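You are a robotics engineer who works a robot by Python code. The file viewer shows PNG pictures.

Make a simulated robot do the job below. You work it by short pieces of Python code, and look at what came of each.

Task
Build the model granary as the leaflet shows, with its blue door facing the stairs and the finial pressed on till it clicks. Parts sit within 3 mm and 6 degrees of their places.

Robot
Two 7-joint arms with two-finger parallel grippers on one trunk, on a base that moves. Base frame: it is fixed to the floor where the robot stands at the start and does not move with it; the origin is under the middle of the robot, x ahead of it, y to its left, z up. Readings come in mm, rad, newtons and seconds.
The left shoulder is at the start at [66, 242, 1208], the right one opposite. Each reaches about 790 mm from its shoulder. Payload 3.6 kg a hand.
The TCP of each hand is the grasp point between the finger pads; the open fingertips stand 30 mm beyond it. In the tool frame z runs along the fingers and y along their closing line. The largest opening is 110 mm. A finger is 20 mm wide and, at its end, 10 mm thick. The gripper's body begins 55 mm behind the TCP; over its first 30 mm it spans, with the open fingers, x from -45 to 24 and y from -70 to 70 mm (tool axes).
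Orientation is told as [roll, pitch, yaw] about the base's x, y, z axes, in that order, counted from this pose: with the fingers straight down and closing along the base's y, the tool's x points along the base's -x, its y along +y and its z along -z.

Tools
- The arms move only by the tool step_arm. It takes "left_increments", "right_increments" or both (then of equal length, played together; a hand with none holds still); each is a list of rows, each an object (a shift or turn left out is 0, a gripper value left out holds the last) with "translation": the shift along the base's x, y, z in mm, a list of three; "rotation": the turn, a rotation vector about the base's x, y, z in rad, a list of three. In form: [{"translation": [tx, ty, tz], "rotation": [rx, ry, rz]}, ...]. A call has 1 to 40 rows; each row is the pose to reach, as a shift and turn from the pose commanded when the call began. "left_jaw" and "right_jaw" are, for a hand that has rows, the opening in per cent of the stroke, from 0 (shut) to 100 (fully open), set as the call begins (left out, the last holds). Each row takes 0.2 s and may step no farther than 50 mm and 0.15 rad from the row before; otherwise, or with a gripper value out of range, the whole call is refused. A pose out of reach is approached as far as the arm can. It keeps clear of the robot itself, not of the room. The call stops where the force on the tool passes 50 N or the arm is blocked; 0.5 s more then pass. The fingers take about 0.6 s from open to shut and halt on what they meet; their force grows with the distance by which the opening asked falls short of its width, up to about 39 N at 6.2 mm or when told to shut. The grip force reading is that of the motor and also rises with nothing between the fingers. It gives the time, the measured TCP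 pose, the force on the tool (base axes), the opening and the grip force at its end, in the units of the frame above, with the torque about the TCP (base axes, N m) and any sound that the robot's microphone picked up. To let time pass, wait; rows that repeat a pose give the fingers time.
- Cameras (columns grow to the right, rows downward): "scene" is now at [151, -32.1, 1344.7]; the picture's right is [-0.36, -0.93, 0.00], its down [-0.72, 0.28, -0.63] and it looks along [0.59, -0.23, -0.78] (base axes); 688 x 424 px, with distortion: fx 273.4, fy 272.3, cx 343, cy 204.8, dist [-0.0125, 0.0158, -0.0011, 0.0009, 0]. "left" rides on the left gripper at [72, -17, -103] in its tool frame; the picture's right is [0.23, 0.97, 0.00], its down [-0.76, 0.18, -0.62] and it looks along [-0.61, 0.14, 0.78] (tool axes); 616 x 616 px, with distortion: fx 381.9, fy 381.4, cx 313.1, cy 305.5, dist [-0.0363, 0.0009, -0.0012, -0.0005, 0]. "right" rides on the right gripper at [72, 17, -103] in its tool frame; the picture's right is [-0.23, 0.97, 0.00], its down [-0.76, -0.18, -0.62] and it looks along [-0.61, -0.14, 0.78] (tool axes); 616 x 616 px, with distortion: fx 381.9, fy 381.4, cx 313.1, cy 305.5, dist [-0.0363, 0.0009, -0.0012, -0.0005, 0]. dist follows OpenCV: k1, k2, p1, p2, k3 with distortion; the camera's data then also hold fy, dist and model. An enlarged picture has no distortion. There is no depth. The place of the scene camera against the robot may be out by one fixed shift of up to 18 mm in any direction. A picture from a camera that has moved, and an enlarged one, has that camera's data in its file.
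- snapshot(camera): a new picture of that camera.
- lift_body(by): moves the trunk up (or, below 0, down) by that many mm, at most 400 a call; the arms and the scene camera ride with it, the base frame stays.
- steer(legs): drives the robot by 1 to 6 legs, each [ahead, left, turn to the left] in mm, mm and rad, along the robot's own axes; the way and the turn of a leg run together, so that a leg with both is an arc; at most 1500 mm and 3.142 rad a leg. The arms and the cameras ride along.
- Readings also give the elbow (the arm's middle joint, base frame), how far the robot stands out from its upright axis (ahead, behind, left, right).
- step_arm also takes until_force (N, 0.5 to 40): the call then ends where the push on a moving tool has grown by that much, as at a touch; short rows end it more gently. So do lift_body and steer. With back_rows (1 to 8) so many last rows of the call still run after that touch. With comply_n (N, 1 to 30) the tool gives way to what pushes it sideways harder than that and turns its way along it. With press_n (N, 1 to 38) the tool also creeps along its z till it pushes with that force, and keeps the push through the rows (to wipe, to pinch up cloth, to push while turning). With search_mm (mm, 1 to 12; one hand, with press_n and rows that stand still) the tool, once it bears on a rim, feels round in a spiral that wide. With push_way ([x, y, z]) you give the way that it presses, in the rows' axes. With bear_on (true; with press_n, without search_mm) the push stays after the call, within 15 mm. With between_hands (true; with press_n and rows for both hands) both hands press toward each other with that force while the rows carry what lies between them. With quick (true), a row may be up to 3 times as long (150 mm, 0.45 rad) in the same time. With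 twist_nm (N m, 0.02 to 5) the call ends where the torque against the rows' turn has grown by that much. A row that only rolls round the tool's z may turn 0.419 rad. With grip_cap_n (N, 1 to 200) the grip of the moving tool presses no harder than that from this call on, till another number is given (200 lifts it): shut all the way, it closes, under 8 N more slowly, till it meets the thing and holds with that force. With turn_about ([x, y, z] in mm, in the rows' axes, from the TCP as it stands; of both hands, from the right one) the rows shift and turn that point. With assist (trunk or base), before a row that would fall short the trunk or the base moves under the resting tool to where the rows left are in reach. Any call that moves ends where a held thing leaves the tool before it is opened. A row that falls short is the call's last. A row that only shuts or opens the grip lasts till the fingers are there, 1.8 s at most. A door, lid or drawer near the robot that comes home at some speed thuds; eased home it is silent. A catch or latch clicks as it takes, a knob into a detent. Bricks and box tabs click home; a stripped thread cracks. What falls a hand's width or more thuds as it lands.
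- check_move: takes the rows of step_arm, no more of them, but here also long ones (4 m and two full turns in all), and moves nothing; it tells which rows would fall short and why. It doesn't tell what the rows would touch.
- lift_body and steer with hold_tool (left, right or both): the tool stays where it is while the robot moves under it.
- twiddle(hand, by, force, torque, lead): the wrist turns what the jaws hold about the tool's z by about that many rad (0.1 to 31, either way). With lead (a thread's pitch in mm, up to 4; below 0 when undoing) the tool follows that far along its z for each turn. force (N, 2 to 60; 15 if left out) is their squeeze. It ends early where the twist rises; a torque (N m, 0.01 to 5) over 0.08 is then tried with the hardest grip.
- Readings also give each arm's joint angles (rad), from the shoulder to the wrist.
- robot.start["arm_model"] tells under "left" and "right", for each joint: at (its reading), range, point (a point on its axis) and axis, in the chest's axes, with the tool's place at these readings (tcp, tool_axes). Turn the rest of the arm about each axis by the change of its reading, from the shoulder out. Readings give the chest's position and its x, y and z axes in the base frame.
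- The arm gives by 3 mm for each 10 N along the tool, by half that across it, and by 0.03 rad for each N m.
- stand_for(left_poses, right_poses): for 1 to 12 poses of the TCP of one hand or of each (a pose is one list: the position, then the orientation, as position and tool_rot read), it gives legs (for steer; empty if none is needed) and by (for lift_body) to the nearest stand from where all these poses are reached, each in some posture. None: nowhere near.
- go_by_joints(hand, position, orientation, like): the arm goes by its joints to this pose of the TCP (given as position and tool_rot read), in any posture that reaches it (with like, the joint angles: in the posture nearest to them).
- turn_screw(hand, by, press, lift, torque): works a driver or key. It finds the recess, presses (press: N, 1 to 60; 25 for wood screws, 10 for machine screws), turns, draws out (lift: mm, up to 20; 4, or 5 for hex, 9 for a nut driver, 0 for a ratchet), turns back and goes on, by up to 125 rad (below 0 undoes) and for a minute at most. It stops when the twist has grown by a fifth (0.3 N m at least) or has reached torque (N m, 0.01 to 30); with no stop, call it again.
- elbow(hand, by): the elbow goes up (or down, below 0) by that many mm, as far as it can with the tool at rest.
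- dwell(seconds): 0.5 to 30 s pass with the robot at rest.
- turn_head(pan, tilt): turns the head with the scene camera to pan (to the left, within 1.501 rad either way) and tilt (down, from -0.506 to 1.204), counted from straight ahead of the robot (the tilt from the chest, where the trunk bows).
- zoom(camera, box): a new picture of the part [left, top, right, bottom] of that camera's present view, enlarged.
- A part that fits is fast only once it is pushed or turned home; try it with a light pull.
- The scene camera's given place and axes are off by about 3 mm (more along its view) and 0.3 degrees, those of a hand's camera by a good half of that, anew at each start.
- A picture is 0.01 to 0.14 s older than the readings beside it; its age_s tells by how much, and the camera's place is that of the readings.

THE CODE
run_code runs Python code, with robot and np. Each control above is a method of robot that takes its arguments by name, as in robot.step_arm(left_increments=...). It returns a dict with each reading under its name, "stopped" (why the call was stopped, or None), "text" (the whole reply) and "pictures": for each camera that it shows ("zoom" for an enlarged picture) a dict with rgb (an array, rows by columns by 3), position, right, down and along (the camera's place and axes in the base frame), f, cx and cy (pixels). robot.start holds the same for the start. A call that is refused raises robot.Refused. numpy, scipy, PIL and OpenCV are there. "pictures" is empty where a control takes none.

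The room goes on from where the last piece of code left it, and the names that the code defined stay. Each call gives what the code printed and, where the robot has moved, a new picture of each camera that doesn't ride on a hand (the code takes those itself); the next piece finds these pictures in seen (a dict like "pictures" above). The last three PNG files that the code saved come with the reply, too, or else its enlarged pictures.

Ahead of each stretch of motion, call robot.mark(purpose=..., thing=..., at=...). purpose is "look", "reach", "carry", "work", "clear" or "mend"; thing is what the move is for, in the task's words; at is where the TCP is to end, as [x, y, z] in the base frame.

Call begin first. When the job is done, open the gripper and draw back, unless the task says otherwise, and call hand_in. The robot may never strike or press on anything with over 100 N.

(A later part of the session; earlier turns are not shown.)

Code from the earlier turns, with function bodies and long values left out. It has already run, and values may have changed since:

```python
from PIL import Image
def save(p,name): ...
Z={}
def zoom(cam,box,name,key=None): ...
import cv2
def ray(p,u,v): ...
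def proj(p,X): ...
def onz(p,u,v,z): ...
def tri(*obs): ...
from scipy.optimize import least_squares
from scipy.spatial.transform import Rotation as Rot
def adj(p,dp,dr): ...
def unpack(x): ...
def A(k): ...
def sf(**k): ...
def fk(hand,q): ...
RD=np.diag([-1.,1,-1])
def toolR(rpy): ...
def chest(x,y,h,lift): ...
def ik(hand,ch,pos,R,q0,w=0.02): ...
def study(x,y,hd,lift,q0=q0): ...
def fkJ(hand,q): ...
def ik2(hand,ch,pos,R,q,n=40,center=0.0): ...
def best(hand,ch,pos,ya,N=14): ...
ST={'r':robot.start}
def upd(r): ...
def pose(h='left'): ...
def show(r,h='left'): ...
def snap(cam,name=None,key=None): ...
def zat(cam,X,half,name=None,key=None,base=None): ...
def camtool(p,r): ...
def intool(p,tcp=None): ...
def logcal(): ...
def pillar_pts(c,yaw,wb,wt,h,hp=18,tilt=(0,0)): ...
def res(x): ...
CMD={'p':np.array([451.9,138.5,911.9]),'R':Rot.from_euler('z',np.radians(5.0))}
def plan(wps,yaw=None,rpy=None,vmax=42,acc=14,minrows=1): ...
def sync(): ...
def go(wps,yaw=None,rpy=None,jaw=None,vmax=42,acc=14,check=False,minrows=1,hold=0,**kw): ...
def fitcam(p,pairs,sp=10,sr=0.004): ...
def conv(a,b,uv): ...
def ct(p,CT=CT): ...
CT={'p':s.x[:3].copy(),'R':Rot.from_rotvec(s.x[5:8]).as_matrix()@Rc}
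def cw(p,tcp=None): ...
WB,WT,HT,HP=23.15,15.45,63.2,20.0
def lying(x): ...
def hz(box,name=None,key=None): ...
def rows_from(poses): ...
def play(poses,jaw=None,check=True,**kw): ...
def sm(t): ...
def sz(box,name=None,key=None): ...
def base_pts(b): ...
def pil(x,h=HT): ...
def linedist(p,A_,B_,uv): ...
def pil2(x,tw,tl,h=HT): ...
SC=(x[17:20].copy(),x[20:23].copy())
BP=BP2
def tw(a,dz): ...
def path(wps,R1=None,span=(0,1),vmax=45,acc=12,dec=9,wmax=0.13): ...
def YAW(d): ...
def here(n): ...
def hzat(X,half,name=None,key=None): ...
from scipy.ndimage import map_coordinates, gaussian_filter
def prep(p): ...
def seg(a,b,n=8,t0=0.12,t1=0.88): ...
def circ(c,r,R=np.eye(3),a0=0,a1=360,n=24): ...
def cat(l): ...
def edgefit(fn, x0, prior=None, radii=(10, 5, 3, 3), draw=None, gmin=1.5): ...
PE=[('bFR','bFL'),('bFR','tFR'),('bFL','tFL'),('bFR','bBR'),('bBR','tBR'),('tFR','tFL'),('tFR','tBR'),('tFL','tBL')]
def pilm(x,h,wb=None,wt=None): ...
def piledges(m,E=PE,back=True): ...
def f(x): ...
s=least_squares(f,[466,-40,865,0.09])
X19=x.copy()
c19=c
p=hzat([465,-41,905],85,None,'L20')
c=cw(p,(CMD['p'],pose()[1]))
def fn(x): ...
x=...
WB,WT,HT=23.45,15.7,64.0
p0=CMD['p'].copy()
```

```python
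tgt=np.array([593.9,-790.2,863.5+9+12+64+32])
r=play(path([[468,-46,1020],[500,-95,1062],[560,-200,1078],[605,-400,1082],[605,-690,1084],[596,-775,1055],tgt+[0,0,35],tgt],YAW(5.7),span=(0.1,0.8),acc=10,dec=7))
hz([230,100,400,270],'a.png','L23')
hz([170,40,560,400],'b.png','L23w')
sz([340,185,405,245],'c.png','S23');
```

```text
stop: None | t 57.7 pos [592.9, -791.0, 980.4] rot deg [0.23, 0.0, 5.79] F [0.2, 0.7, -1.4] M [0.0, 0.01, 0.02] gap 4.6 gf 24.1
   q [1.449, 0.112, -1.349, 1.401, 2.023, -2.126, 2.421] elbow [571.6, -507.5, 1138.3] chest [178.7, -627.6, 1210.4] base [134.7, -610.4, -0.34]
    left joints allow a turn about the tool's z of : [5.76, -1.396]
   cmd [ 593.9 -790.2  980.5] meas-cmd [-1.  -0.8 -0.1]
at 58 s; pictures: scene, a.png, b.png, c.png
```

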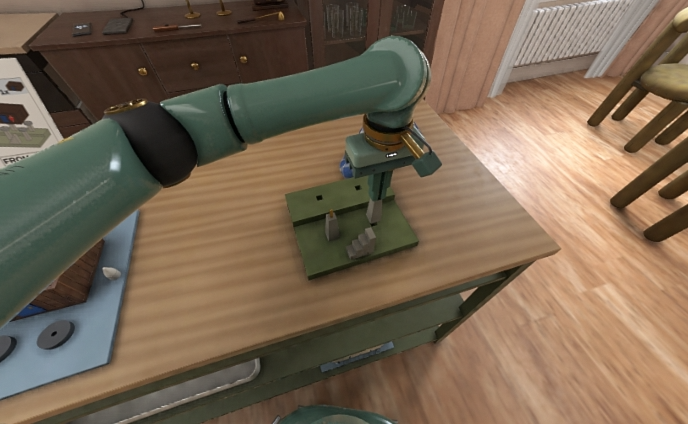

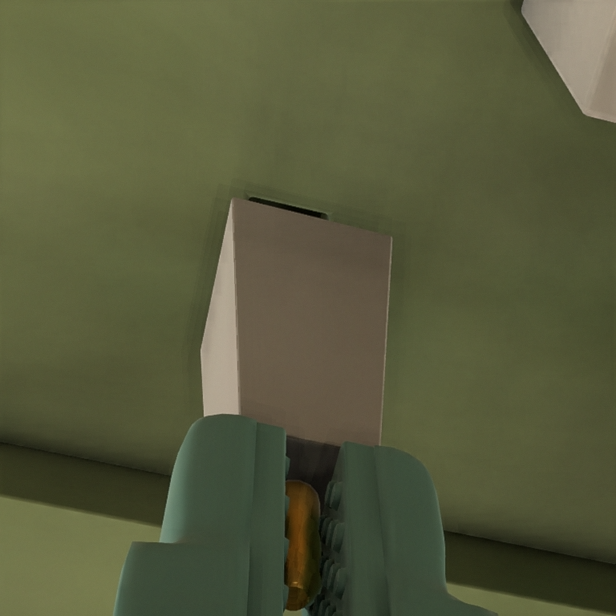

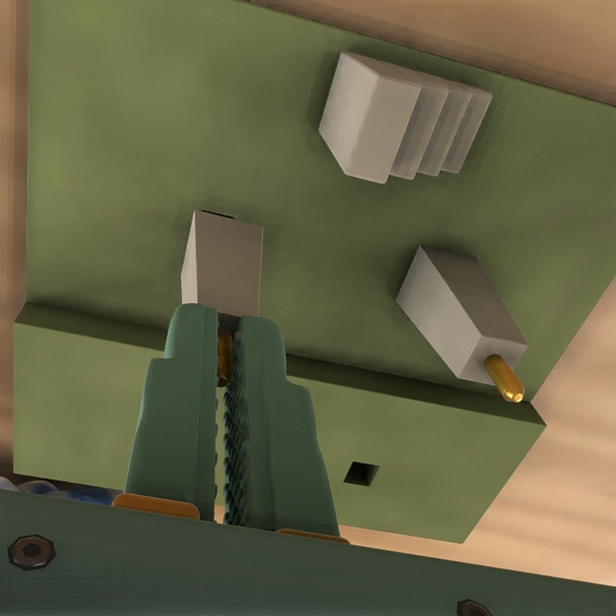

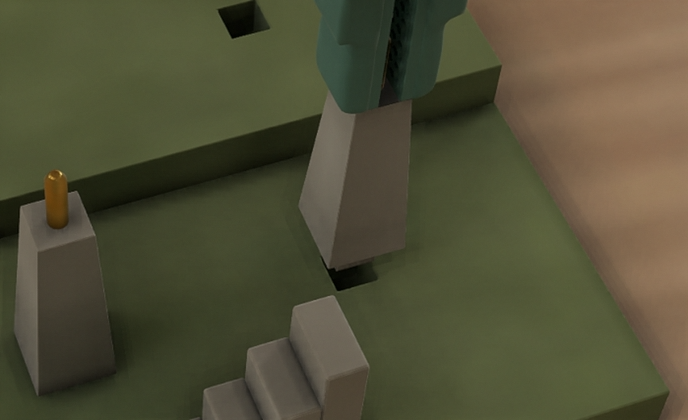

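```python
from scipy.spatial import ConvexHull
def hull(V): return ConvexHull(np.array(V)).equations
def boxV(x,y,z,R=np.eye(3),c=np.zeros(3)): return np.array([[a,b,d] for a in x for b in y for d in z])@R.T+c
def blocked(o,X,H,infl=0.0,short=0.6):
    D=X-o; L=np.linalg.norm(D,axis=1); D=D/L[:,None]
    den=D@H[:,:3].T; num=-(H[:,:3]@o+H[:,3]-infl)
    with np.errstate(divide='ignore',invalid='ignore'): t=num/den
    t0=np.where(den<0,t,-np.inf).max(1); t1=np.where(den>0,t,np.inf).min(1)
    return (t0<t1)&(t0<L-short)&(t1>0)
def handhulls(tcp,gap):
    P,R=tcp; M=R.as_matrix()@RD; g=gap/2; H=[hull(boxV((-45,25),(-78,78),(-140,-54),M,P))]
    for s_ in(1,-1):
        H+=[hull(boxV((-10.3,10.3),(s_*g,s_*(g+11)),(-55,30.5),M,P)),hull(boxV((-12,12),(s_*g,s_*(g+17)),(-55,6),M,P))]
    return H
def pilhull(m): return hull([m[a+b] for a in 'bt' for b in('FR','FL','BL','BR')])
def pinhull(m): return hull(boxV((-2.8,2.8),(-2.8,2.8),(0,HP),m['R'],m['top']))
CN=['FR','FL','BL','BR']
def pilall(m,n=8):
    l=[]
    for i in range(4):
        a,b=CN[i],CN[(i+1)%4]; l+=[seg(m['b'+a],m['b'+b],n),seg(m['t'+a],m['t'+b],n),seg(m['b'+a],m['t'+a],n)]
    return cat(l)
def baseall(b,socks=CN):
    B=base_pts(b); l=[seg(B[p_],B[q_],16,0.04,0.96) for p_,q_ in [('lowFL','lowFR'),('lowFL','lowBL'),('lowFR','lowBR'),('lowBL','lowBR'),('upFL','upFR'),('upFL','upBL'),('upFR','upBR'),('upBL','upBR')]]
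    for n in socks:
        for p_,q_ in(('fr','fl'),('fl','bl'),('bl','br'),('br','fr')): l.append(seg(B[n+p_],B[n+q_],6,0.2,0.8))
    return cat(l)
def basehulls(b):
    R=Rot.from_euler('z',b[3]).as_matrix(); c=np.array(b[:3])
    return [hull(boxV((b[9]+0.3,b[10]-0.3),(-b[7]+.3,b[7]-.3),(0,b[6]-0.3),R,c)),hull(np.vstack([boxV((-106,-80),(-30,-12),(0,58),R,c),boxV((-106,-80),(-30,30),(0,18),R,c)]))]
def vis(c,X,own,others,infl=1.0):
    o=np.array(c['position']); ok=np.ones(len(X),bool)
    for H in own: ok&=~blocked(o,X,H,-0.15,0.0)
    for H in others: ok&=~blocked(o,X,H,infl,1.5)
    return ok
class Scene:
    # objs(x)-> list of (points,tangents,[hulls fn]) ; cams(x)-> list of (pic,cam,extra hulls, object indices)
    def __init__(s,objs,cams,x0): s.objs,s.cams=objs,cams; s.setvis(x0)
    def setvis(s,x):
        O=s.objs(x); HH=[o[2]() for o in O]; s.M=[]
        for p,c,ex,idx in s.cams(x):
            ex=ex() if callable(ex) else ex; H,W=p['rgb'].shape[:2]; ms=[]
            for i in idx:
                X=O[i][0]; uv=proj(c,X)
                ms.append(vis(c,X,HH[i],ex+[h for j in idx if j!=i for h in HH[j]])&(uv[:,0]>4)&(uv[:,0]<W-5)&(uv[:,1]>4)&(uv[:,1]<H-5))
            s.M.append(np.concatenate(ms))
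    def __call__(s,x):
        O=s.objs(x)
        return [(p,c,np.vstack([O[i][0] for i in idx])[m],np.vstack([O[i][1] for i in idx])[m]) for (p,c,ex,idx),m in zip(s.cams(x),s.M)]
def pilobj(x,h,wb=None,wt=None):
    m=pilm(x,h,wb,wt); return (*pilall(m),lambda:[pilhull(m),pinhull(m)])
tc=pose(); hh=handhulls(tc,4.6)
def objs(x):
    return [(*baseall(x[:11],['FR','BL','BR']),lambda:basehulls(x[:11])),pilobj(np.r_[x[11:13],x[2],x[13],0,0],x[14],x[15],x[16]),pilobj(x[17:23],x[14],x[15],x[16])]
ca,cb=cw(Z['L23'],tc),cw(Z['L23w'],tc)
def cams(x):
    return [(Z['L23'],adj(ca,np.zeros(3),x[29:32]),hh,[0,1,2]),(Z['L23w'],adj(cb,np.zeros(3),x[29:32]),hh,[0,1,2]),(Z['S23'],adj(Z['S23'],x[23:26],x[26:29]),hh,[0,1,2])]
x0=np.r_[BP,584.9,-701.8,0.105,HT,WB,WT,tc[0]+[-0.4,0,-96],0.1,0,0,SC[0],SC[1],0,0,0]
def pri(x): return np.r_[(x[:11]-BP)/[3,3,3,.01,1,.5,.5,1,1,1,1],(x[14:17]-[HT,WB,WT])/[.4,.15,.15],(x[19]-x0[19])/1,x[21:23]/0.01,(x[23:26]-SC[0])/2,(x[26:29]-SC[1])/0.004,x[29:32]/0.002]
# coarse start from a few corners
def f(x):
    B=base_pts(x[:11]); m=pilm(x[17:23],x[14]); m1=pilm(np.r_[x[11:13],x[2],x[13],0,0],x[14]); C_=cams(x); a,b,c=[k[1] for k in C_]
    return np.r_[np.concatenate([proj(a,m['bFR'])-(232,198),proj(a,m['bFL'])-(392,237),proj(a,m['bBR'])-(201,350),proj(a,B['FRfr'])-(249,196),proj(a,B['FRfl'])-(328,214),proj(b,B['upFL'])-(546,425),proj(b,B['upFR'])-(15,322),proj(b,B['upBL'])-(464,543),proj(b,B['BLfr'])-(351,460),proj(b,m1['pin'])-(515,396),proj(b,m1['bFR'])-(420,246),proj(c,m['bFL'])-(330,269),proj(c,m['bFR'])-(406,247),proj(c,B['FRfl'])-(338,291),proj(c,B['upFR'])-(501,66),proj(c,m1['bFL'])-(39,395),proj(c,m1['pin'])-(56,173)]),pri(x)]
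s=least_squares(f,x0,x_scale='jac'); print(s.fun[:34].round(1))
sc=Scene(objs,cams,s.x); x=edgefit(sc,s.x,pri,radii=(4,3,2),draw=['a.png','b.png','c.png'])
print('base',x[:11],np.degrees(x[3])); print('FLp',x[11:13],np.degrees(x[13]),x[14:17]); print('held',x[17:20],np.degrees(x[20:23])); print(x[23:26],np.degrees(x[26:32]))
B=base_pts(x[:11]); print({k:B[k] for k in CN}); print('socket - tenon',B['FR']-pilm(x[17:23],HT)['ten'])
```

```text
[ 0.8 -0.7 -1.1 -0.5  0.2  0.7 -0.5  0.1  0.7  0.5 -0.1 -0.3 -0.2 -0.2 -1.1 -0.7  1.7  0.2  0.4  1.1 -1.  -0.8 -0.4 -1.  -0.3  0.2  0.4  0.5  0.5 -0.3 -0.6  0.4  0.5
  0.2]
edges used 395 of 404 median |r| 0.17 >1.5px 2
base [ 634.64 -743.89  862.84    0.11   88.95   13.16   18.15  113.87 -114.08   -0.13   78.72] 6.062605675207581
FLp [ 584.76 -704.27] 6.266331804849604 [63.8  23.67 15.72]
held [ 593.55 -790.98  886.02] [ 5.09  0.01 -0.53]
[  2.07  -1.02 -17.32] [-0.14 -0.22 -0.21  0.08 -0.31  0.01]
{'FR': array([ 595.11, -792.82,  862.84]), 'FL': array([ 585.72, -704.36,  862.84]), 'BL': array([ 674.18, -694.97,  880.99]), 'BR': array([ 683.57, -783.42,  880.99])}
socket - tenon [  1.45  -1.84 -11.18]
at 58 s; pictures: a.png, b.png, c.png
```

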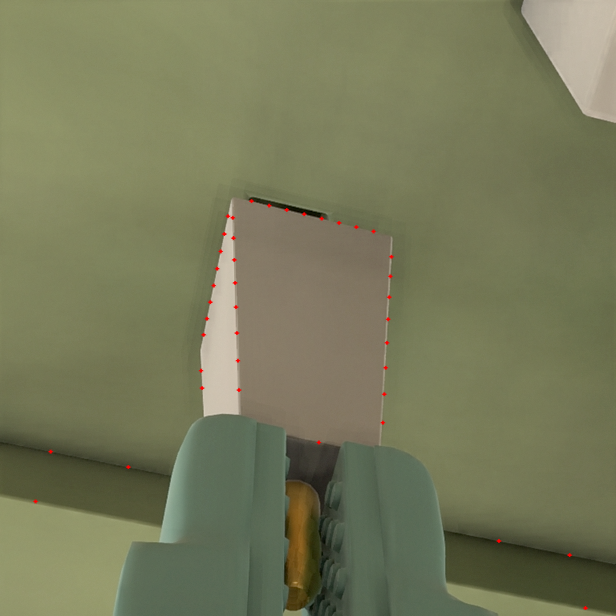

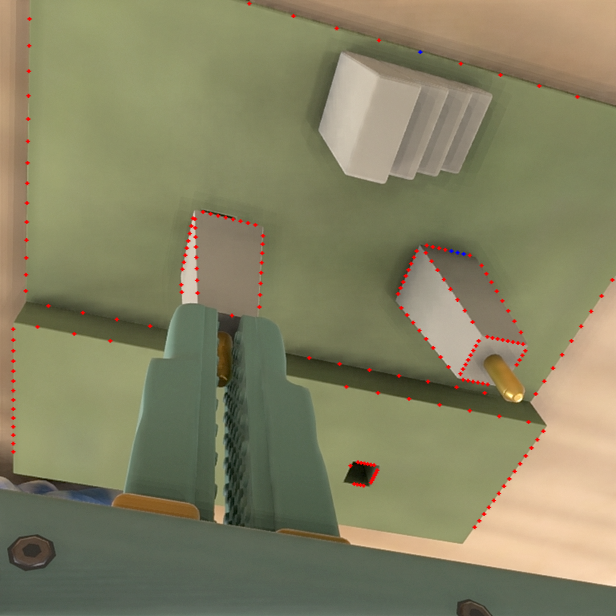

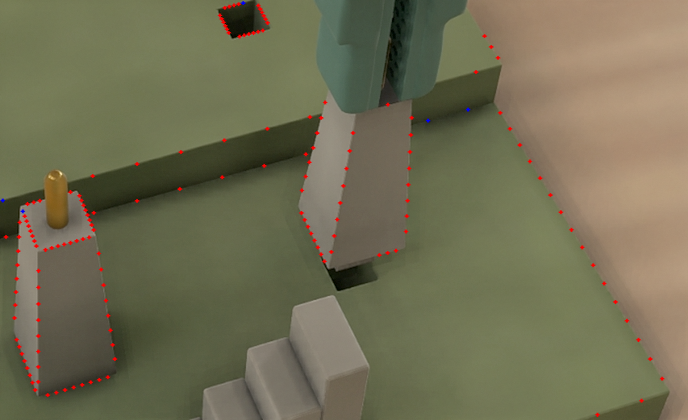

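```python
XF=x.copy(); BP=x[:11].copy(); SC=(x[23:26].copy(),x[26:29].copy()); HT,WB,WT=x[14:17]
CT['R']=CT['R']  # mount rotation stays free in each fit
PIL={'FL':(x[11:13]-B['FL'][:2],x[13]-x[3],HT)}   # offset from socket, yaw offset, height
HELD={'t':(tc[1].inv().apply(x[17:20]-tc[0]), x[20]-tc[1].as_euler('xyz')[2], x[21:23].copy())}
def locate(sock,h,sbox,draw=('a.png','b.png','c.png'),radii=(14,7,3,2)):
    tc=pose(); hh=handhulls(tc,ST['r']['left_finger_gap'])
    pa=hz([230,100,400,270]); pb=hz([150,40,540,400] if sock[1]=='R' else [70,20,460,380]); ps=sz(sbox)
    ca,cb=cw(pa,tc),cw(pb,tc); free=[n for n in CN if n not in PIL]
    def objs(x):
        b=np.r_[x[:4],BP[4:]]; B=base_pts(b)
        return [(*baseall(b,free),lambda:basehulls(b)),pilobj(x[4:10],h)]+[pilobj(np.r_[B[n]+np.r_[o,0],b[3]+dy,0,0],hh_) for n,(o,dy,hh_) in PIL.items()]
    idx=list(range(2+len(PIL)))
    def cams(x): return [(pa,adj(ca,np.zeros(3),x[16:19]),hh,idx),(pb,adj(cb,np.zeros(3),x[16:19]),hh,idx),(ps,adj(ps,x[10:13],x[13:16]),hh,idx)]
    t=HELD['t']; x0=np.r_[BP[:4],tc[0]+tc[1].apply(t[0]),t[1]+tc[1].as_euler('xyz')[2],t[2],SC[0],SC[1],XF[29:32]]
    pri=lambda x:(x-x0)/np.r_[3,3,2,.01,2,2,1.5,.05,.01,.01,2,2,2,.003,.003,.003,.002,.002,.002]
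    sc=Scene(objs,cams,x0); x=edgefit(sc,x0,pri,radii=radii[:2]); sc.setvis(x); x=edgefit(sc,x,pri,radii=radii[2:],draw=draw)
    B=base_pts(np.r_[x[:4],BP[4:]]); d=B[sock]-pilm(x[4:10],h)['ten']
    print('base',x[:3],round(np.degrees(x[3]),2),'held',x[4:7],np.degrees(x[7:10]),'socket - tenon',d,'socket - shoulder',B[sock]-x[4:7])
    HELD['t']=(tc[1].inv().apply(x[4:7]-tc[0]),x[7]-tc[1].as_euler('xyz')[2],x[8:10].copy())
    return x,d,B
p0=CMD['p'].copy(); R1=YAW(1.0)*CMD['R']
r=play([(p0+[1.0,-1.3,-2],R1),(p0+[1.45,-1.84,-5.5],R1),(p0+[1.45,-1.84,-8],R1)],check=False)
x,d,B=locate('FR',HT,[340,185,405,245])
```

```text
stop: None | t 58.6 pos [593.8, -792.2, 971.8] rot deg [0.29, -0.06, 6.65] F [-0.2, -0.6, -1.0] M [-0.01, 0.01, 0.01] gap 4.6 gf 23.6
   q [1.433, 0.105, -1.351, 1.382, 1.997, -2.11, 2.414] elbow [567.3, -505.9, 1133.2] chest [178.8, -627.6, 1210.4] base [134.7, -610.4, -0.34]
    left joints allow a turn about the tool's z of : [5.76, -1.396]
   cmd [ 595.35 -792.04  972.5 ] meas-cmd [-1.55 -0.16 -0.7 ]
edges used 367 of 372 median |r| 0.21 >1.5px 22
edges used 375 of 380 median |r| 0.21 >1.5px 6
base [ 633.79 -743.65  862.39] 5.99 held [ 594.19 -792.01  877.52] [ 5.94  0.13 -0.53] socket - tenon [-0.09 -0.55 -3.13] socket - shoulder [  0.02  -0.52 -15.13]
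at 59 s; pictures: scene, a.png, b.png, c.png
```

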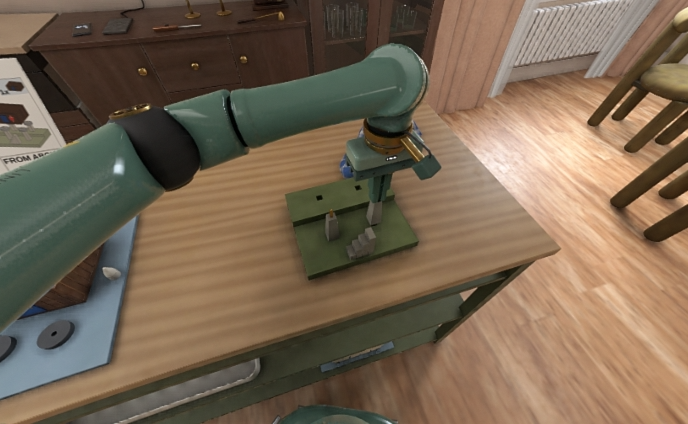

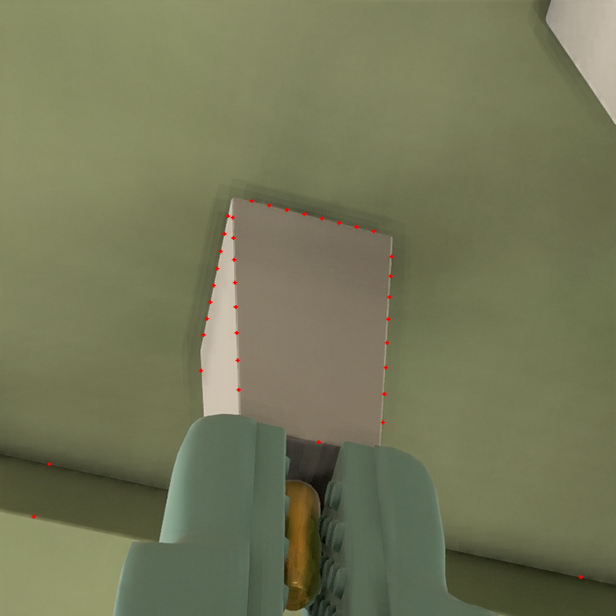

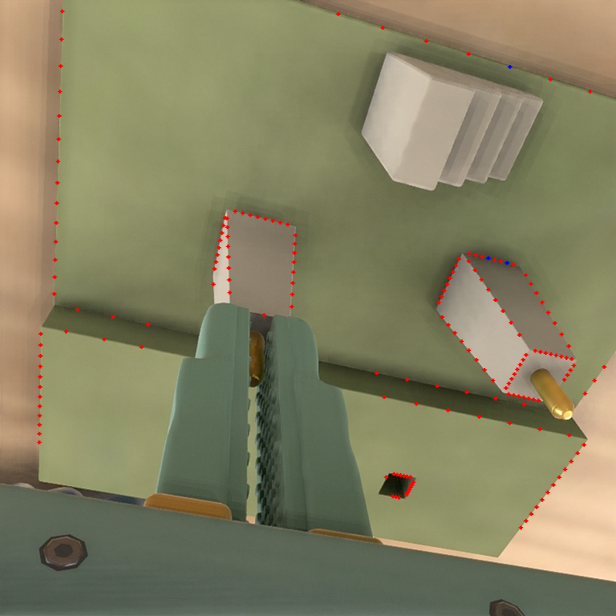

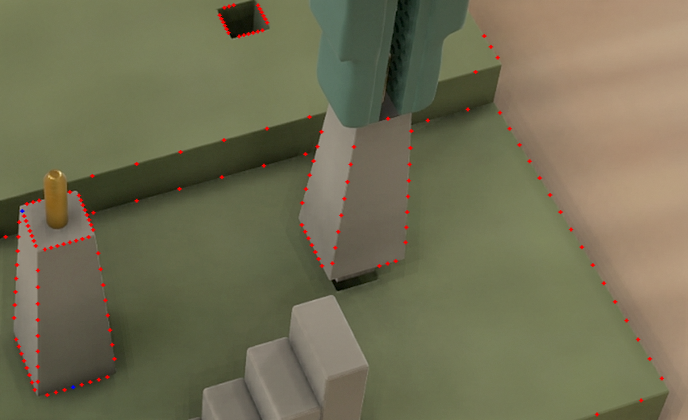

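```python
def insert(d,depth,f=4):
    p0=CMD['p'].copy(); zs=list(np.arange(2.5,depth-1,3.5))+[depth,depth+1.2,depth+2.4]
    r=play([(p0+[d[0],d[1],-z],CMD['R']) for z in zs],check=False,until_force=f); return r
z0=pose()[0][2]
r=insert(d,15.1); print('sank',z0-pose()[0][2])
x,d,B=locate('FR',HT,[340,185,405,245],draw=('a.png','b.png','c.png'))
```

```text
stop: stopped in row 7 (left hand): the force on the tool changed by as much as was asked; the commanded pose now lies on the row's line, as far along as the tool got | t 60.5 pos [595.0, -792.9, 958.9] rot deg [0.23, -0.06, 6.76] F [0.4, 0.5, -1.1] M [0.0, 0.04, -0.02] gap 4.6 gf 24.8
   q [1.407, 0.101, -1.354, 1.37, 1.957, -2.084, 2.389] elbow [563.9, -506.4, 1124.1] chest [178.6, -627.6, 1210.4] base [134.7, -610.4, -0.34]
    left joints allow a turn about the tool's z of : [5.585, -0.698]
    stopped in row 7 (left hand) : the force on the tool changed by as much as was asked; the commanded pose now lies on the row's line, as far along as the tool got
   cmd [ 595.  -792.9  958.9] meas-cmd [0. 0. 0.]
sank 12.899999999999977
edges used 340 of 343 median |r| 0.19 >1.5px 25
edges used 327 of 334 median |r| 0.22 >1.5px 3
base [ 634.26 -743.17  863.6 ] 6.06 held [ 595.09 -792.61  864.44] [ 5.92  0.17 -0.4 ] socket - tenon [-0.44  0.48 11.16] socket - shoulder [-0.36  0.52 -0.84]
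at 61 s; pictures: scene, a.png, b.png, c.png
```

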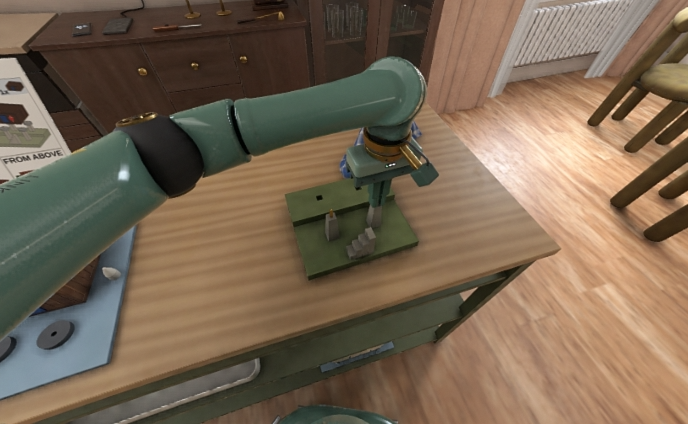

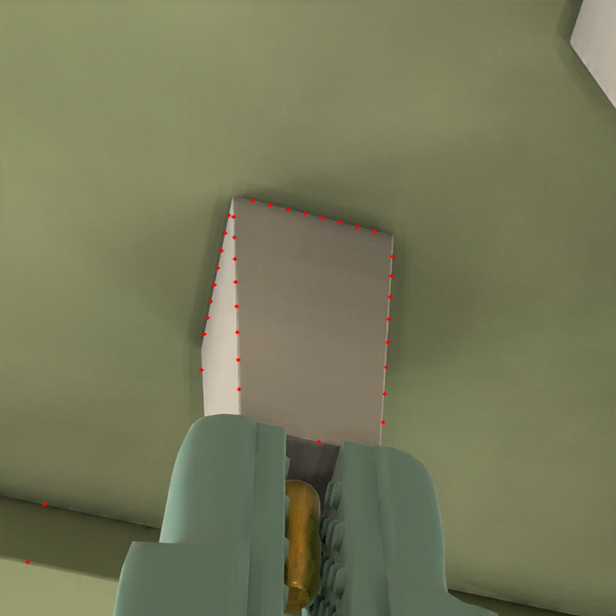

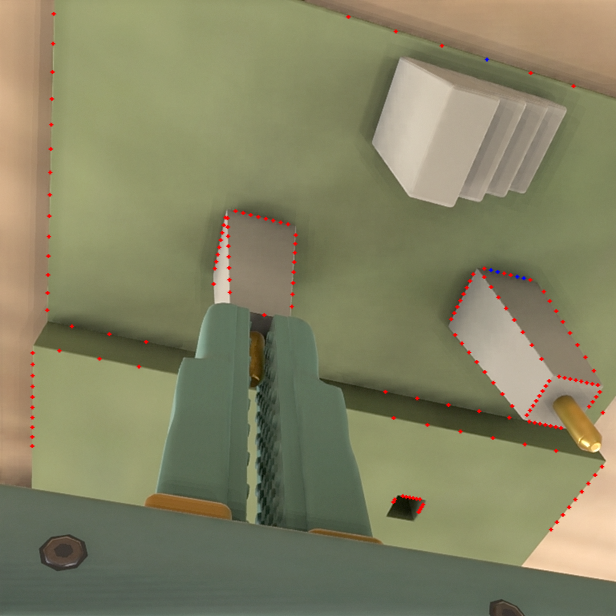

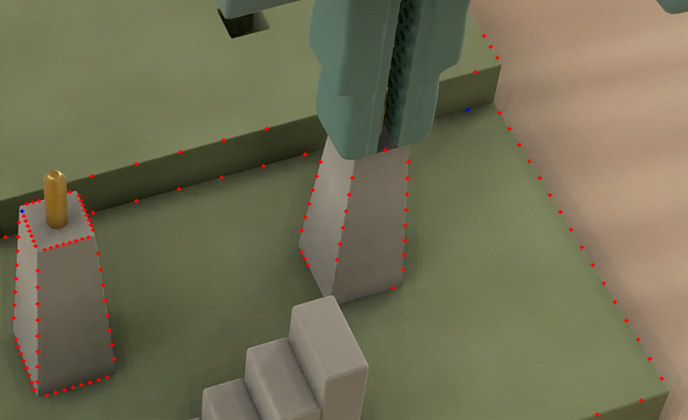

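```python
PIL['FR']=(x[4:6]-B['FR'][:2],x[7]-x[3],HT)
p0=CMD['p'].copy()
robot.mark(purpose='clear',thing='tall pillar',at=(p0+[0,0,35]).tolist())
r=play(here(2)+path([p0+[0,0,35]],vmax=25,acc=8,dec=14),jaw=18,check=False)
sz([315,190,400,255],'a.png','S26')
robot.mark(purpose='reach',thing='short pillar',at=[459.7,18.9,943])
r=play(path([[598,-750,1025],[605,-600,1040],[605,-400,1045],[555,-150,1030],[475,0,1000],[459.7,18.9,976]],YAW(5),acc=14))
HS=HT-BP[6]
def findpillar(guess,h,draw='b.png',half=70):
    tc=pose(); p=hzat(np.array(guess)+[0,0,h*0.7],half); c=cw(p,tc); hh=handhulls(tc,ST['r']['left_finger_gap'])
    x0=np.r_[guess,np.radians(5),0,0]
    pri=lambda x:(x-x0)/[3,3,1,.05,.004,.004]
    sc=Scene(lambda x:[pilobj(x,h)],lambda x:[(p,c,hh,[0])],x0)
    x=edgefit(sc,x0,pri,radii=(22,12,6)); sc.setvis(x); x=edgefit(sc,x,pri,radii=(3,2),draw=[draw])
    print('pillar',x[:3],np.degrees(x[3:]),'top - tcp',pilm(x,h)['top']-tc[0]); return x,pilm(x,h)['top']-tc[0]
x,dd=findpillar([459.7,18.9,865.3],HS)
```

```text
stop: None | t 62.1 pos [595.9, -794.1, 993.1] rot deg [0.23, -0.06, 6.76] F [-0.5, 0.6, -0.1] M [0.01, 0.02, -0.03] gap 18.7 gf 0.0
   q [1.489, 0.106, -1.36, 1.386, 2.061, -2.124, 2.435] elbow [571.8, -507.7, 1149.1] chest [178.6, -627.6, 1210.4] base [134.7, -610.4, -0.34]
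    left joints allow a turn about the tool's z of : [5.76, -1.222]
   cmd [ 595.  -792.9  993.9] meas-cmd [ 0.9 -1.2 -0.8]
stop: None | t 67.2 pos [459.3, 20.4, 976.8] rot deg [-0.23, 0.06, 5.04] F [-0.5, 0.5, -0.2] M [-0.02, 0.03, 0.0] gap 18.7 gf 0.0
   q [1.644, 2.26, -1.703, 1.573, 2.114, -1.676, 0.248] elbow [202.7, -102.6, 1213.6] chest [179.2, -627.1, 1213.5] base [134.7, -610.4, -0.34]
    left joints allow a turn about the tool's z of : [3.84, -3.491]
   cmd [459.7  18.9 976. ] meas-cmd [-0.4  1.5  0.8]
edges used 58 of 63 median |r| 0.81 >1.5px 15
edges used 58 of 67 median |r| 0.35 >1.5px 1
pillar [460.41  21.36 860.81] [ 5.61  0.9  -0.29] top - tcp [  0.88   0.24 -70.34]
at 67 s; pictures: scene, a.png, b.png
```

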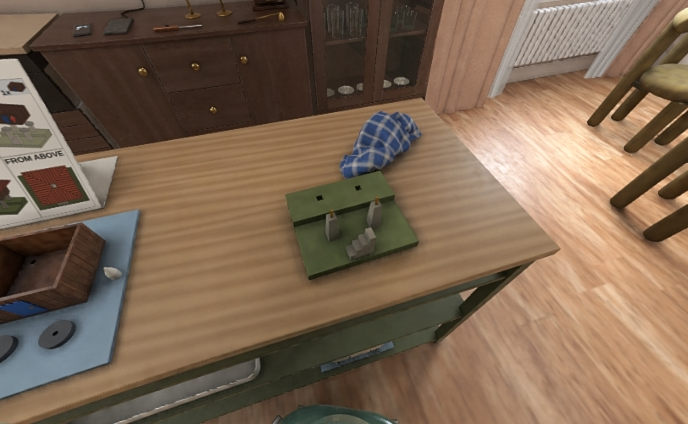

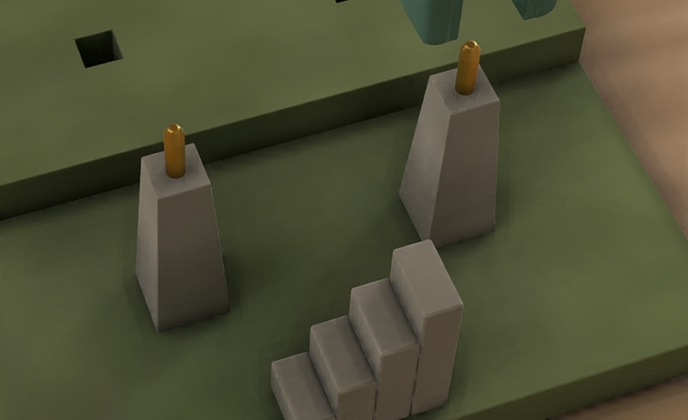

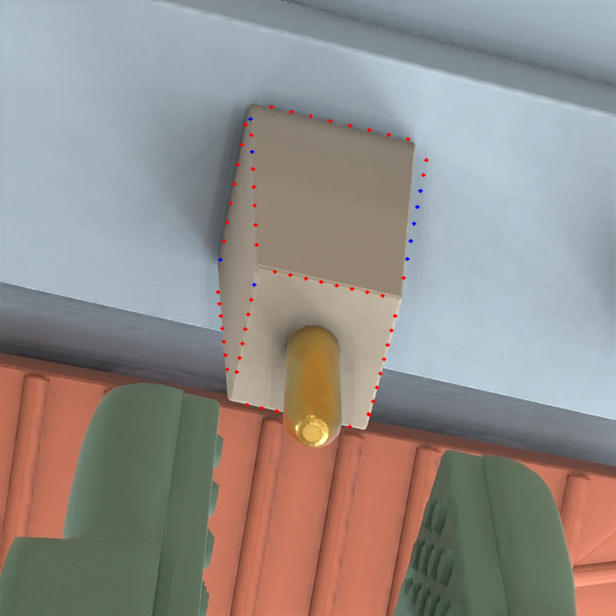

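```python
def pilm(x,h,wb=None,wt=None):
    R=Rot.from_rotvec([x[4],x[5],0]).as_matrix()@Rot.from_euler('z',x[3]).as_matrix()
    o={k:x[:3]+R@v for k,v in pillar_pts(np.zeros(3),0,wb or WT+(WB-WT)*h/HT,wt or WT,h,HP).items()}; o['ten']=x[:3]+R@[0,0,-12]; o['top']=x[:3]+R@[0,0,h]; o['R']=R; return o
x,dd=findpillar([459.9,20.3,865.3],HS)
```

```text
edges used 62 of 64 median |r| 0.59 >1.5px 10
edges used 58 of 66 median |r| 0.25 >1.5px 1
pillar [458.09  19.86 865.32] [ 5.07 -0.17  0.03] top - tcp [ -1.19  -0.41 -65.83]
at 67 s; pictures: b.png
```

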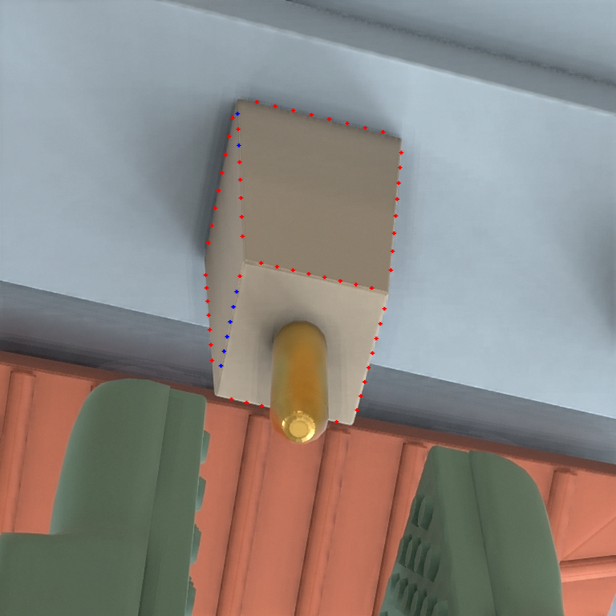

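```python
def grab_pillar(dd,h,dest):
    r=play(path([CMD['p']+[dd[0],dd[1],dd[2]+32.3]],vmax=15,acc=8,dec=5),check=False)
    r=play(here(3),jaw=0,check=False,grip_cap_n=22)
    g=r['left_finger_gap']
    if not 3.8<g<5.6: print('unexpected gap',g); hz([230,100,400,270],'a.png'); raise SystemExit
    x,d=findpillar(pose()[0]-[0,0,32.3+h],h,draw='a.png',half=75)
    tc=pose(); HELD['t']=(tc[1].inv().apply(x[:3]-tc[0]),x[3]-tc[1].as_euler('xyz')[2],x[4:6].copy())
    robot.mark(purpose='carry',thing='short pillar',at=list(map(float,dest)))
    return x
BR=np.array([683.2,-783.0,881.2])
x=grab_pillar(dd,HS,BR+[0,0,HS+32])
print(HELD)
```

```text
stop: None | t 68.4 pos [459.1, 19.1, 942.8] rot deg [-0.11, 0.06, 5.04] F [0.0, 0.1, 0.5] M [0.03, 0.0, -0.01] gap 18.7 gf 0.1
   q [1.696, 2.25, -1.808, 1.555, 2.049, -1.588, 0.209] elbow [205.5, -102.9, 1200.0] chest [179.5, -628.5, 1209.5] base [134.7, -610.4, -0.34]
    left joints allow a turn about the tool's z of : [3.491, -3.491]
   cmd [458.51  18.49 942.47] meas-cmd [0.59 0.61 0.33]
stop: None | t 69.7 pos [459.1, 19.4, 942.8] rot deg [-0.11, 0.17, 5.04] F [-0.3, 0.4, 0.2] M [0.0, 0.01, 0.0] gap 4.7 gf 24.5
   q [1.695, 2.25, -1.808, 1.553, 2.051, -1.588, 0.209] elbow [205.5, -102.9, 1200.0] chest [179.4, -628.5, 1209.5] base [134.7, -610.4, -0.34]
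    left_mean force : [0.17, -0.13, -0.15]
    right_mean force : [-0.11, -0.07, -0.06]
    left joints allow a turn about the tool's z of : [3.491, -3.491]
   cmd [458.51  18.49 942.47] meas-cmd [0.59 0.91 0.33]
edges used 29 of 31 median |r| 0.18 >1.5px 4
edges used 29 of 31 median |r| 0.05 >1.5px 0
pillar [459.86  19.04 865.58] [ 4.67 -0.07  0.12] top - tcp [  0.86  -0.31 -31.57]
{'t': (array([  0.96,  -0.27, -77.22]), np.float64(-0.006459612297103123), array([-0.,  0.]))}
at 70 s; pictures: scene, a.png
```

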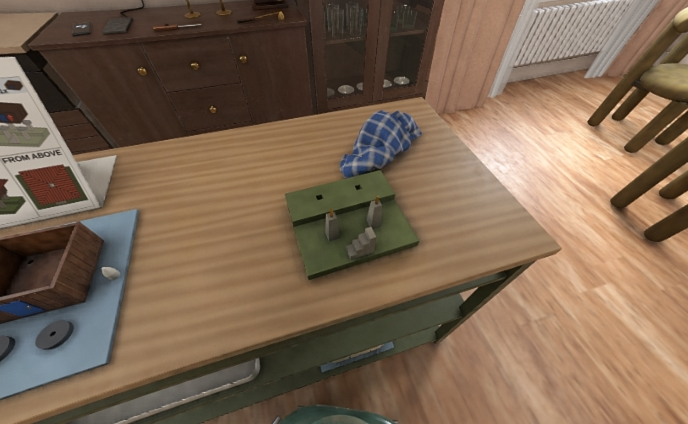

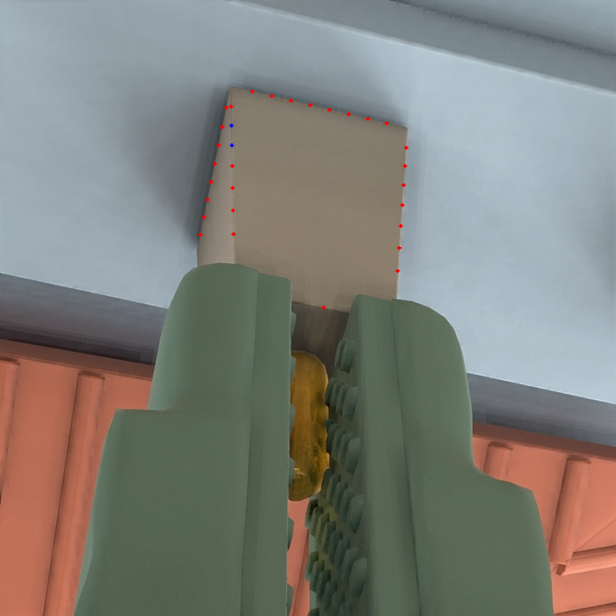

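```python
def carry_pillar(S,via,hov=5):
    t=HELD['t']; R1=Rot.from_euler('z',BP[3]-t[1]); tgt=S+[0,0,12+hov]-R1.apply(t[0])
    p0=CMD['p'].copy()
    return play(path([p0+[0,0,22],p0+[6,-14,62]]+via+[tgt+[-3,12,42],tgt+[0,0,18],tgt],R1,span=(0.1,0.8),acc=7,dec=7))
r=carry_pillar(BR,[[500,-80,1040],[565,-200,1050],[620,-400,1052],[665,-680,1050]])
x,d,B=locate('BR',HS,[325,160,395,225])
```

```text
stop: None | t 75.7 pos [681.3, -782.2, 974.3] rot deg [-0.11, 0.06, 6.82] F [0.2, 0.8, -0.1] M [0.0, 0.0, 0.03] gap 4.7 gf 23.7
   q [1.403, 0.047, -1.157, 1.03, 1.861, -2.159, 2.096] elbow [558.4, -521.2, 1127.7] chest [178.4, -629.0, 1210.1] base [134.7, -610.4, -0.34]
    left joints allow a turn about the tool's z of : [5.061, -0.873]
   cmd [ 682.22 -782.83  975.42] meas-cmd [-0.92  0.63 -1.12]
edges used 364 of 381 median |r| 0.24 >1.5px 20
edges used 376 of 381 median |r| 0.24 >1.5px 4
base [ 634.21 -743.08  863.62] 6.19 held [ 682.46 -782.47  898.53] [ 6.32 -0.32 -0.25] socket - tenon [ 0.7   0.03 -4.76] socket - shoulder [  0.76  -0.04 -16.76]
at 76 s; pictures: scene, a.png, b.png, c.png
```

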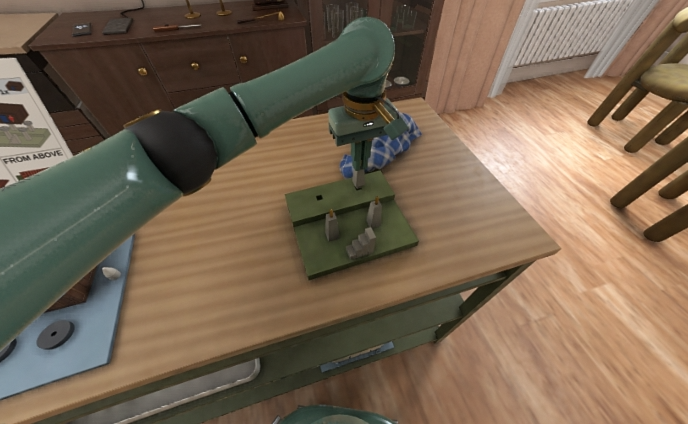

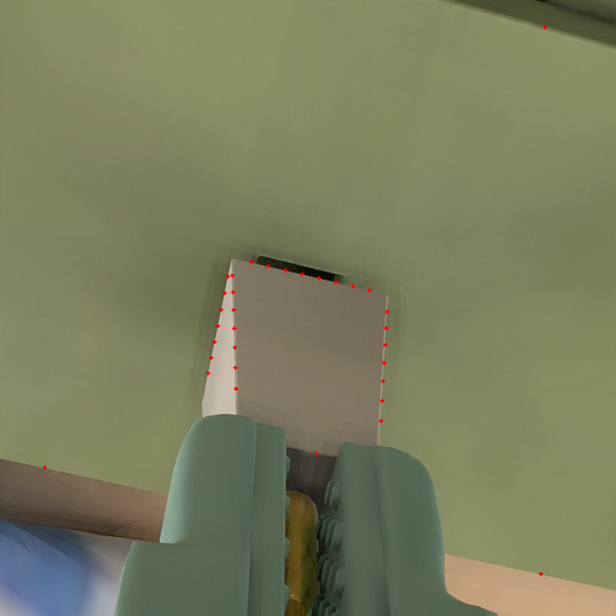

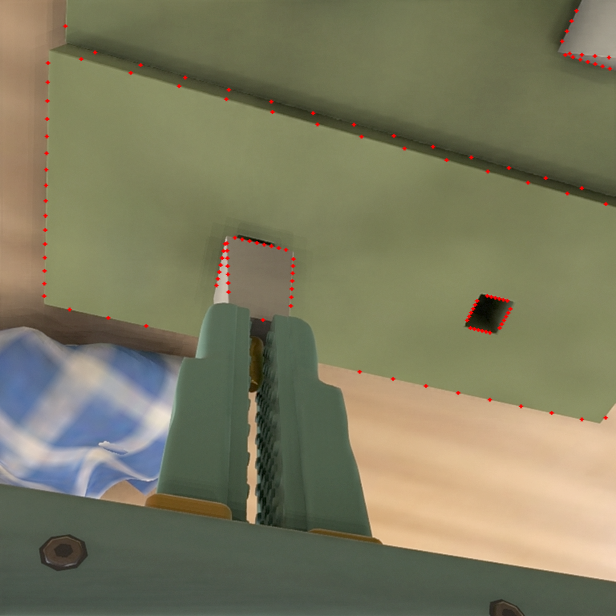

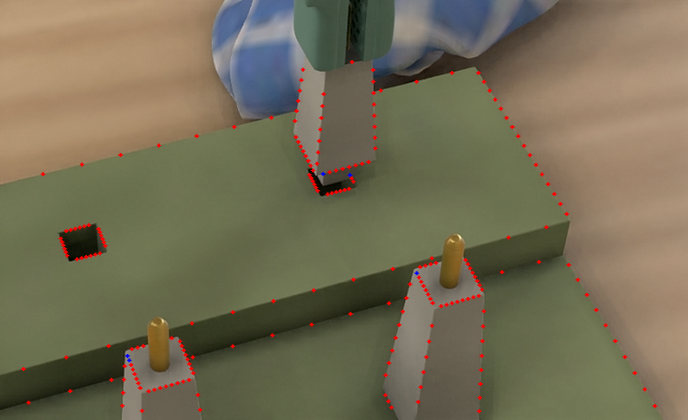

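```python
z0=pose()[0][2]
r=insert([0.6,0.0],16.7); print('sank',z0-pose()[0][2])
x,d,B=locate('BR',HS,[325,160,395,225],draw=('a.png','b.png','c.png'))
```

```text
stop: stopped in row 7 (left hand): the force on the tool changed by as much as was asked; the commanded pose now lies on the row's line, as far along as the tool got | t 77.7 pos [681.8, -782.1, 957.3] rot deg [-0.11, 0.06, 6.82] F [-0.4, -0.2, 1.7] M [-0.01, 0.01, -0.04] gap 4.7 gf 24.3
   q [1.375, 0.042, -1.161, 1.014, 1.813, -2.119, 2.059] elbow [556.4, -521.8, 1119.8] chest [178.1, -628.9, 1210.1] base [134.7, -610.4, -0.34]
    left joints allow a turn about the tool's z of : [5.061, -1.047]
    stopped in row 7 (left hand) : the force on the tool changed by as much as was asked; the commanded pose now lies on the row's line, as far along as the tool got
   cmd [ 681.8 -782.1  957.3] meas-cmd [0. 0. 0.]
sank 17.0
edges used 352 of 357 median |r| 0.26 >1.5px 27
edges used 353 of 356 median |r| 0.24 >1.5px 4
base [ 633.92 -743.32  862.7 ] 6.16 held [ 682.81 -782.37  881.82] [ 6.27 -0.27 -0.38] socket - tenon [ 0.02 -0.34 11.04] socket - shoulder [ 0.1  -0.4  -0.96]
at 78 s; pictures: scene, a.png, b.png, c.png
```

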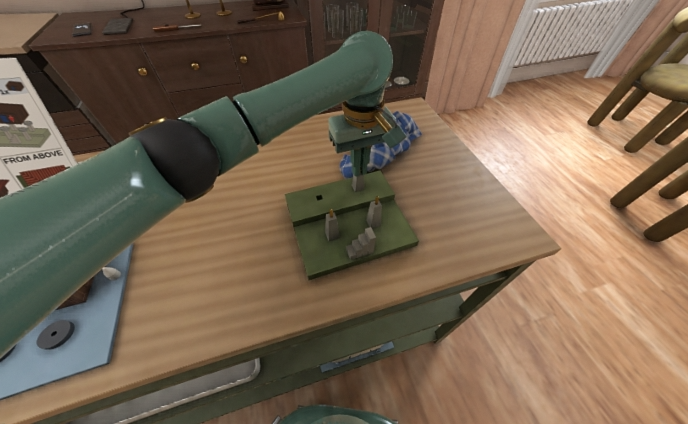

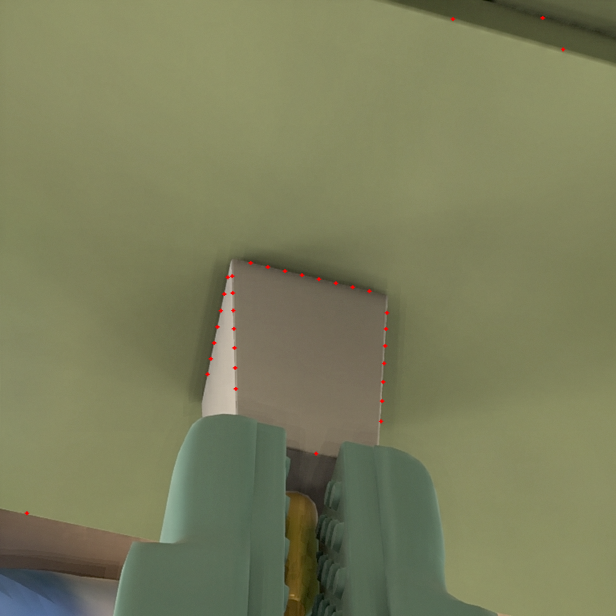

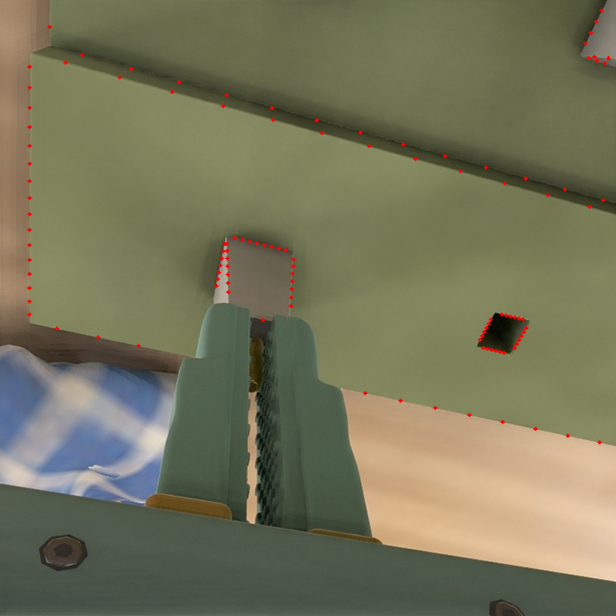

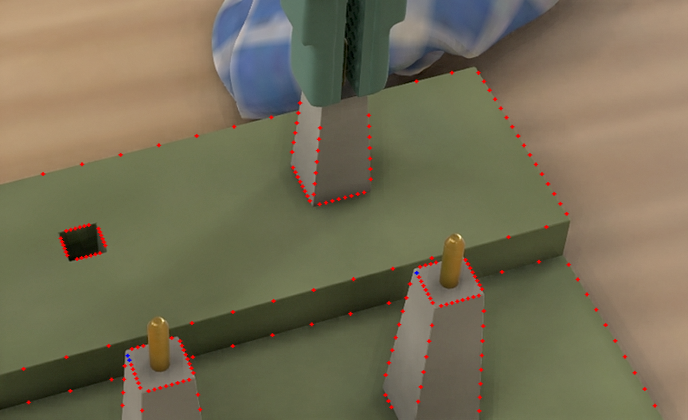

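```python
PIL['BR']=(x[4:6]-B['BR'][:2],x[7]-x[3],HS)
p0=CMD['p'].copy()
robot.mark(purpose='clear',thing='short pillar',at=(p0+[0,0,35]).tolist())
r=play(here(2)+path([p0+[0,0,35]],vmax=25,acc=8,dec=14),jaw=18,check=False)
robot.mark(purpose='reach',thing='short pillar',at=[453.8,79,943])
r=play(path([[672,-735,1015],[645,-600,1028],[615,-400,1035],[555,-130,1022],[470,55,996],[453.6,78.6,976]],YAW(5),acc=14))
x,dd=findpillar([453.8,79.3,865.3],HS)
```

```text
stop: None | t 79.4 pos [682.7, -783.4, 993.9] rot deg [0.0, 0.06, 6.82] F [-0.2, 0.0, 0.7] M [0.02, 0.02, -0.03] gap 18.4 gf 0.0
   q [1.44, 0.049, -1.159, 1.035, 1.915, -2.199, 2.129] elbow [564.3, -522.3, 1137.1] chest [178.4, -629.0, 1210.1] base [134.7, -610.4, -0.34]
    left joints allow a turn about the tool's z of : [5.236, -0.873]
   cmd [ 681.8 -782.1  992.3] meas-cmd [ 0.9 -1.3  1.6]
stop: None | t 84.7 pos [453.8, 78.8, 976.7] rot deg [-0.06, -0.06, 4.7] F [0.1, 0.8, 1.0] M [-0.02, -0.01, 0.02] gap 18.4 gf 0.2
   q [1.508, 2.162, -1.709, 1.269, 2.234, -1.578, -0.033] elbow [230.3, -97.0, 1229.5] chest [179.4, -626.7, 1209.4] base [134.7, -610.4, -0.34]
    left joints allow a turn about the tool's z of : [3.316, -3.491]
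   cmd [453.6  78.6 976. ] meas-cmd [0.2 0.2 0.7]
edges used 63 of 65 median |r| 0.53 >1.5px 14
edges used 58 of 66 median |r| 0.24 >1.5px 1
pillar [452.77  79.01 864.23] [ 5.27  0.03 -0.06] top - tcp [ -1.08   0.18 -66.82]
at 85 s; pictures: scene, b.png
```

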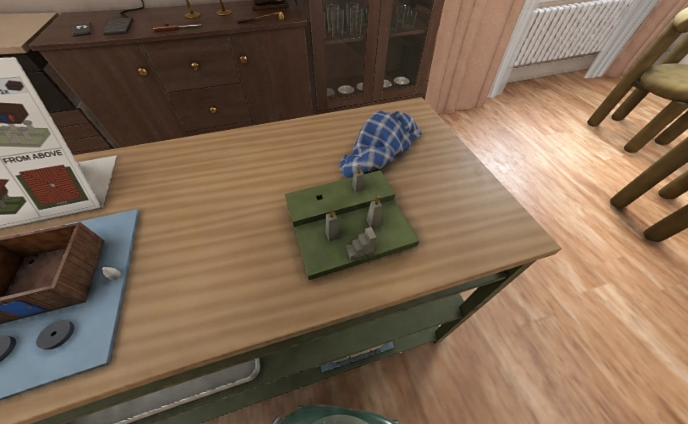

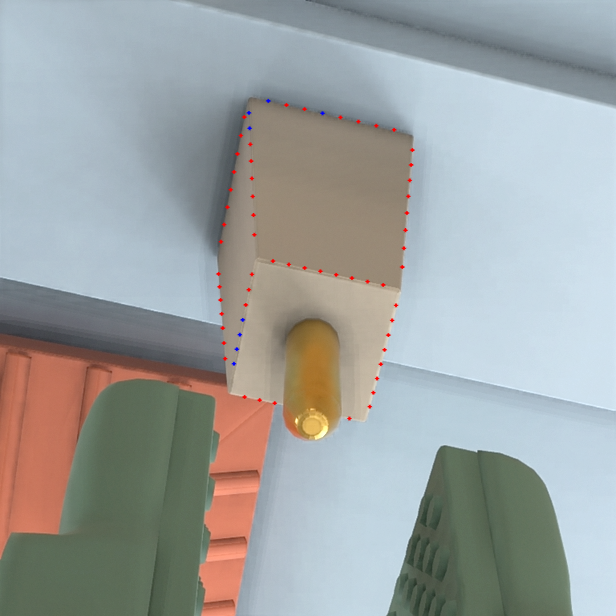

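```python
BL=np.array([673.6,-694.3,881.2])
x=grab_pillar(dd+[0,0,0.5],HS,BL+[0,0,HS+32])
r=carry_pillar(BL,[[490,-30,1042],[560,-190,1050],[618,-400,1050],[655,-600,1042]])
x,d,B=locate('BL',HS,[300,160,385,235],draw=('a.png','b.png','c.png'))
```

```text
stop: None | t 85.8 pos [452.7, 78.8, 942.1] rot deg [-0.06, -0.06, 4.7] F [0.2, 0.3, -0.9] M [-0.01, 0.0, 0.01] gap 18.4 gf 0.0
   q [1.566, 2.136, -1.827, 1.243, 2.196, -1.48, -0.08] elbow [239.2, -97.6, 1218.8] chest [179.4, -626.7, 1209.4] base [134.7, -610.4, -0.34]
    left joints allow a turn about the tool's z of : [3.142, -3.491]
   cmd [452.52  78.78 941.98] meas-cmd [0.18 0.02 0.12]
stop: None | t 87.2 pos [453.0, 79.0, 942.2] rot deg [-0.06, 0.06, 4.7] F [-0.7, 0.8, 1.2] M [0.0, -0.02, 0.0] gap 4.8 gf 23.8
   q [1.564, 2.135, -1.827, 1.241, 2.197, -1.48, -0.079] elbow [238.3, -96.8, 1219.9] chest [179.4, -626.8, 1209.4] base [134.7, -610.4, -0.34]
    left_mean force : [-0.25, 0.14, 0.4]
    right_mean force : [-0.14, 0.16, -0.06]
    left joints allow a turn about the tool's z of : [3.142, -3.491]
   cmd [452.52  78.78 941.98] meas-cmd [0.48 0.22 0.22]
edges used 30 of 31 median |r| 0.24 >1.5px 1
edges used 30 of 31 median |r| 0.18 >1.5px 0
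pillar [453.03  78.54 862.89] [ 4.94 -0.19  0.66] top - tcp [  0.55  -0.31 -33.66]
stop: None | t 92.8 pos [673.2, -694.3, 978.3] rot deg [-0.06, -0.06, 5.73] F [0.2, 0.1, -0.2] M [-0.02, 0.01, 0.02] gap 4.7 gf 24.3
   q [1.311, 0.344, -1.105, 1.45, 2.005, -2.311, 2.26] elbow [576.4, -427.7, 1108.0] chest [179.4, -628.4, 1210.9] base [134.7, -610.4, -0.34]
    left joints allow a turn about the tool's z of : [5.411, -0.873]
   cmd [ 673.49 -693.93  977.51] meas-cmd [-0.29 -0.37  0.79]
edges used 472 of 491 median |r| 0.25 >1.5px 33
edges used 500 of 505 median |r| 0.25 >1.5px 8
base [ 633.79 -743.12  862.42] 6.14 held [ 673.48 -694.19  900.18] [ 5.69 -0.22 -0.07] socket - tenon [-0.23  0.1  -7.61] socket - shoulder [ -0.22   0.05 -19.61]
at 93 s; pictures: scene, a.png, b.png, c.png
```

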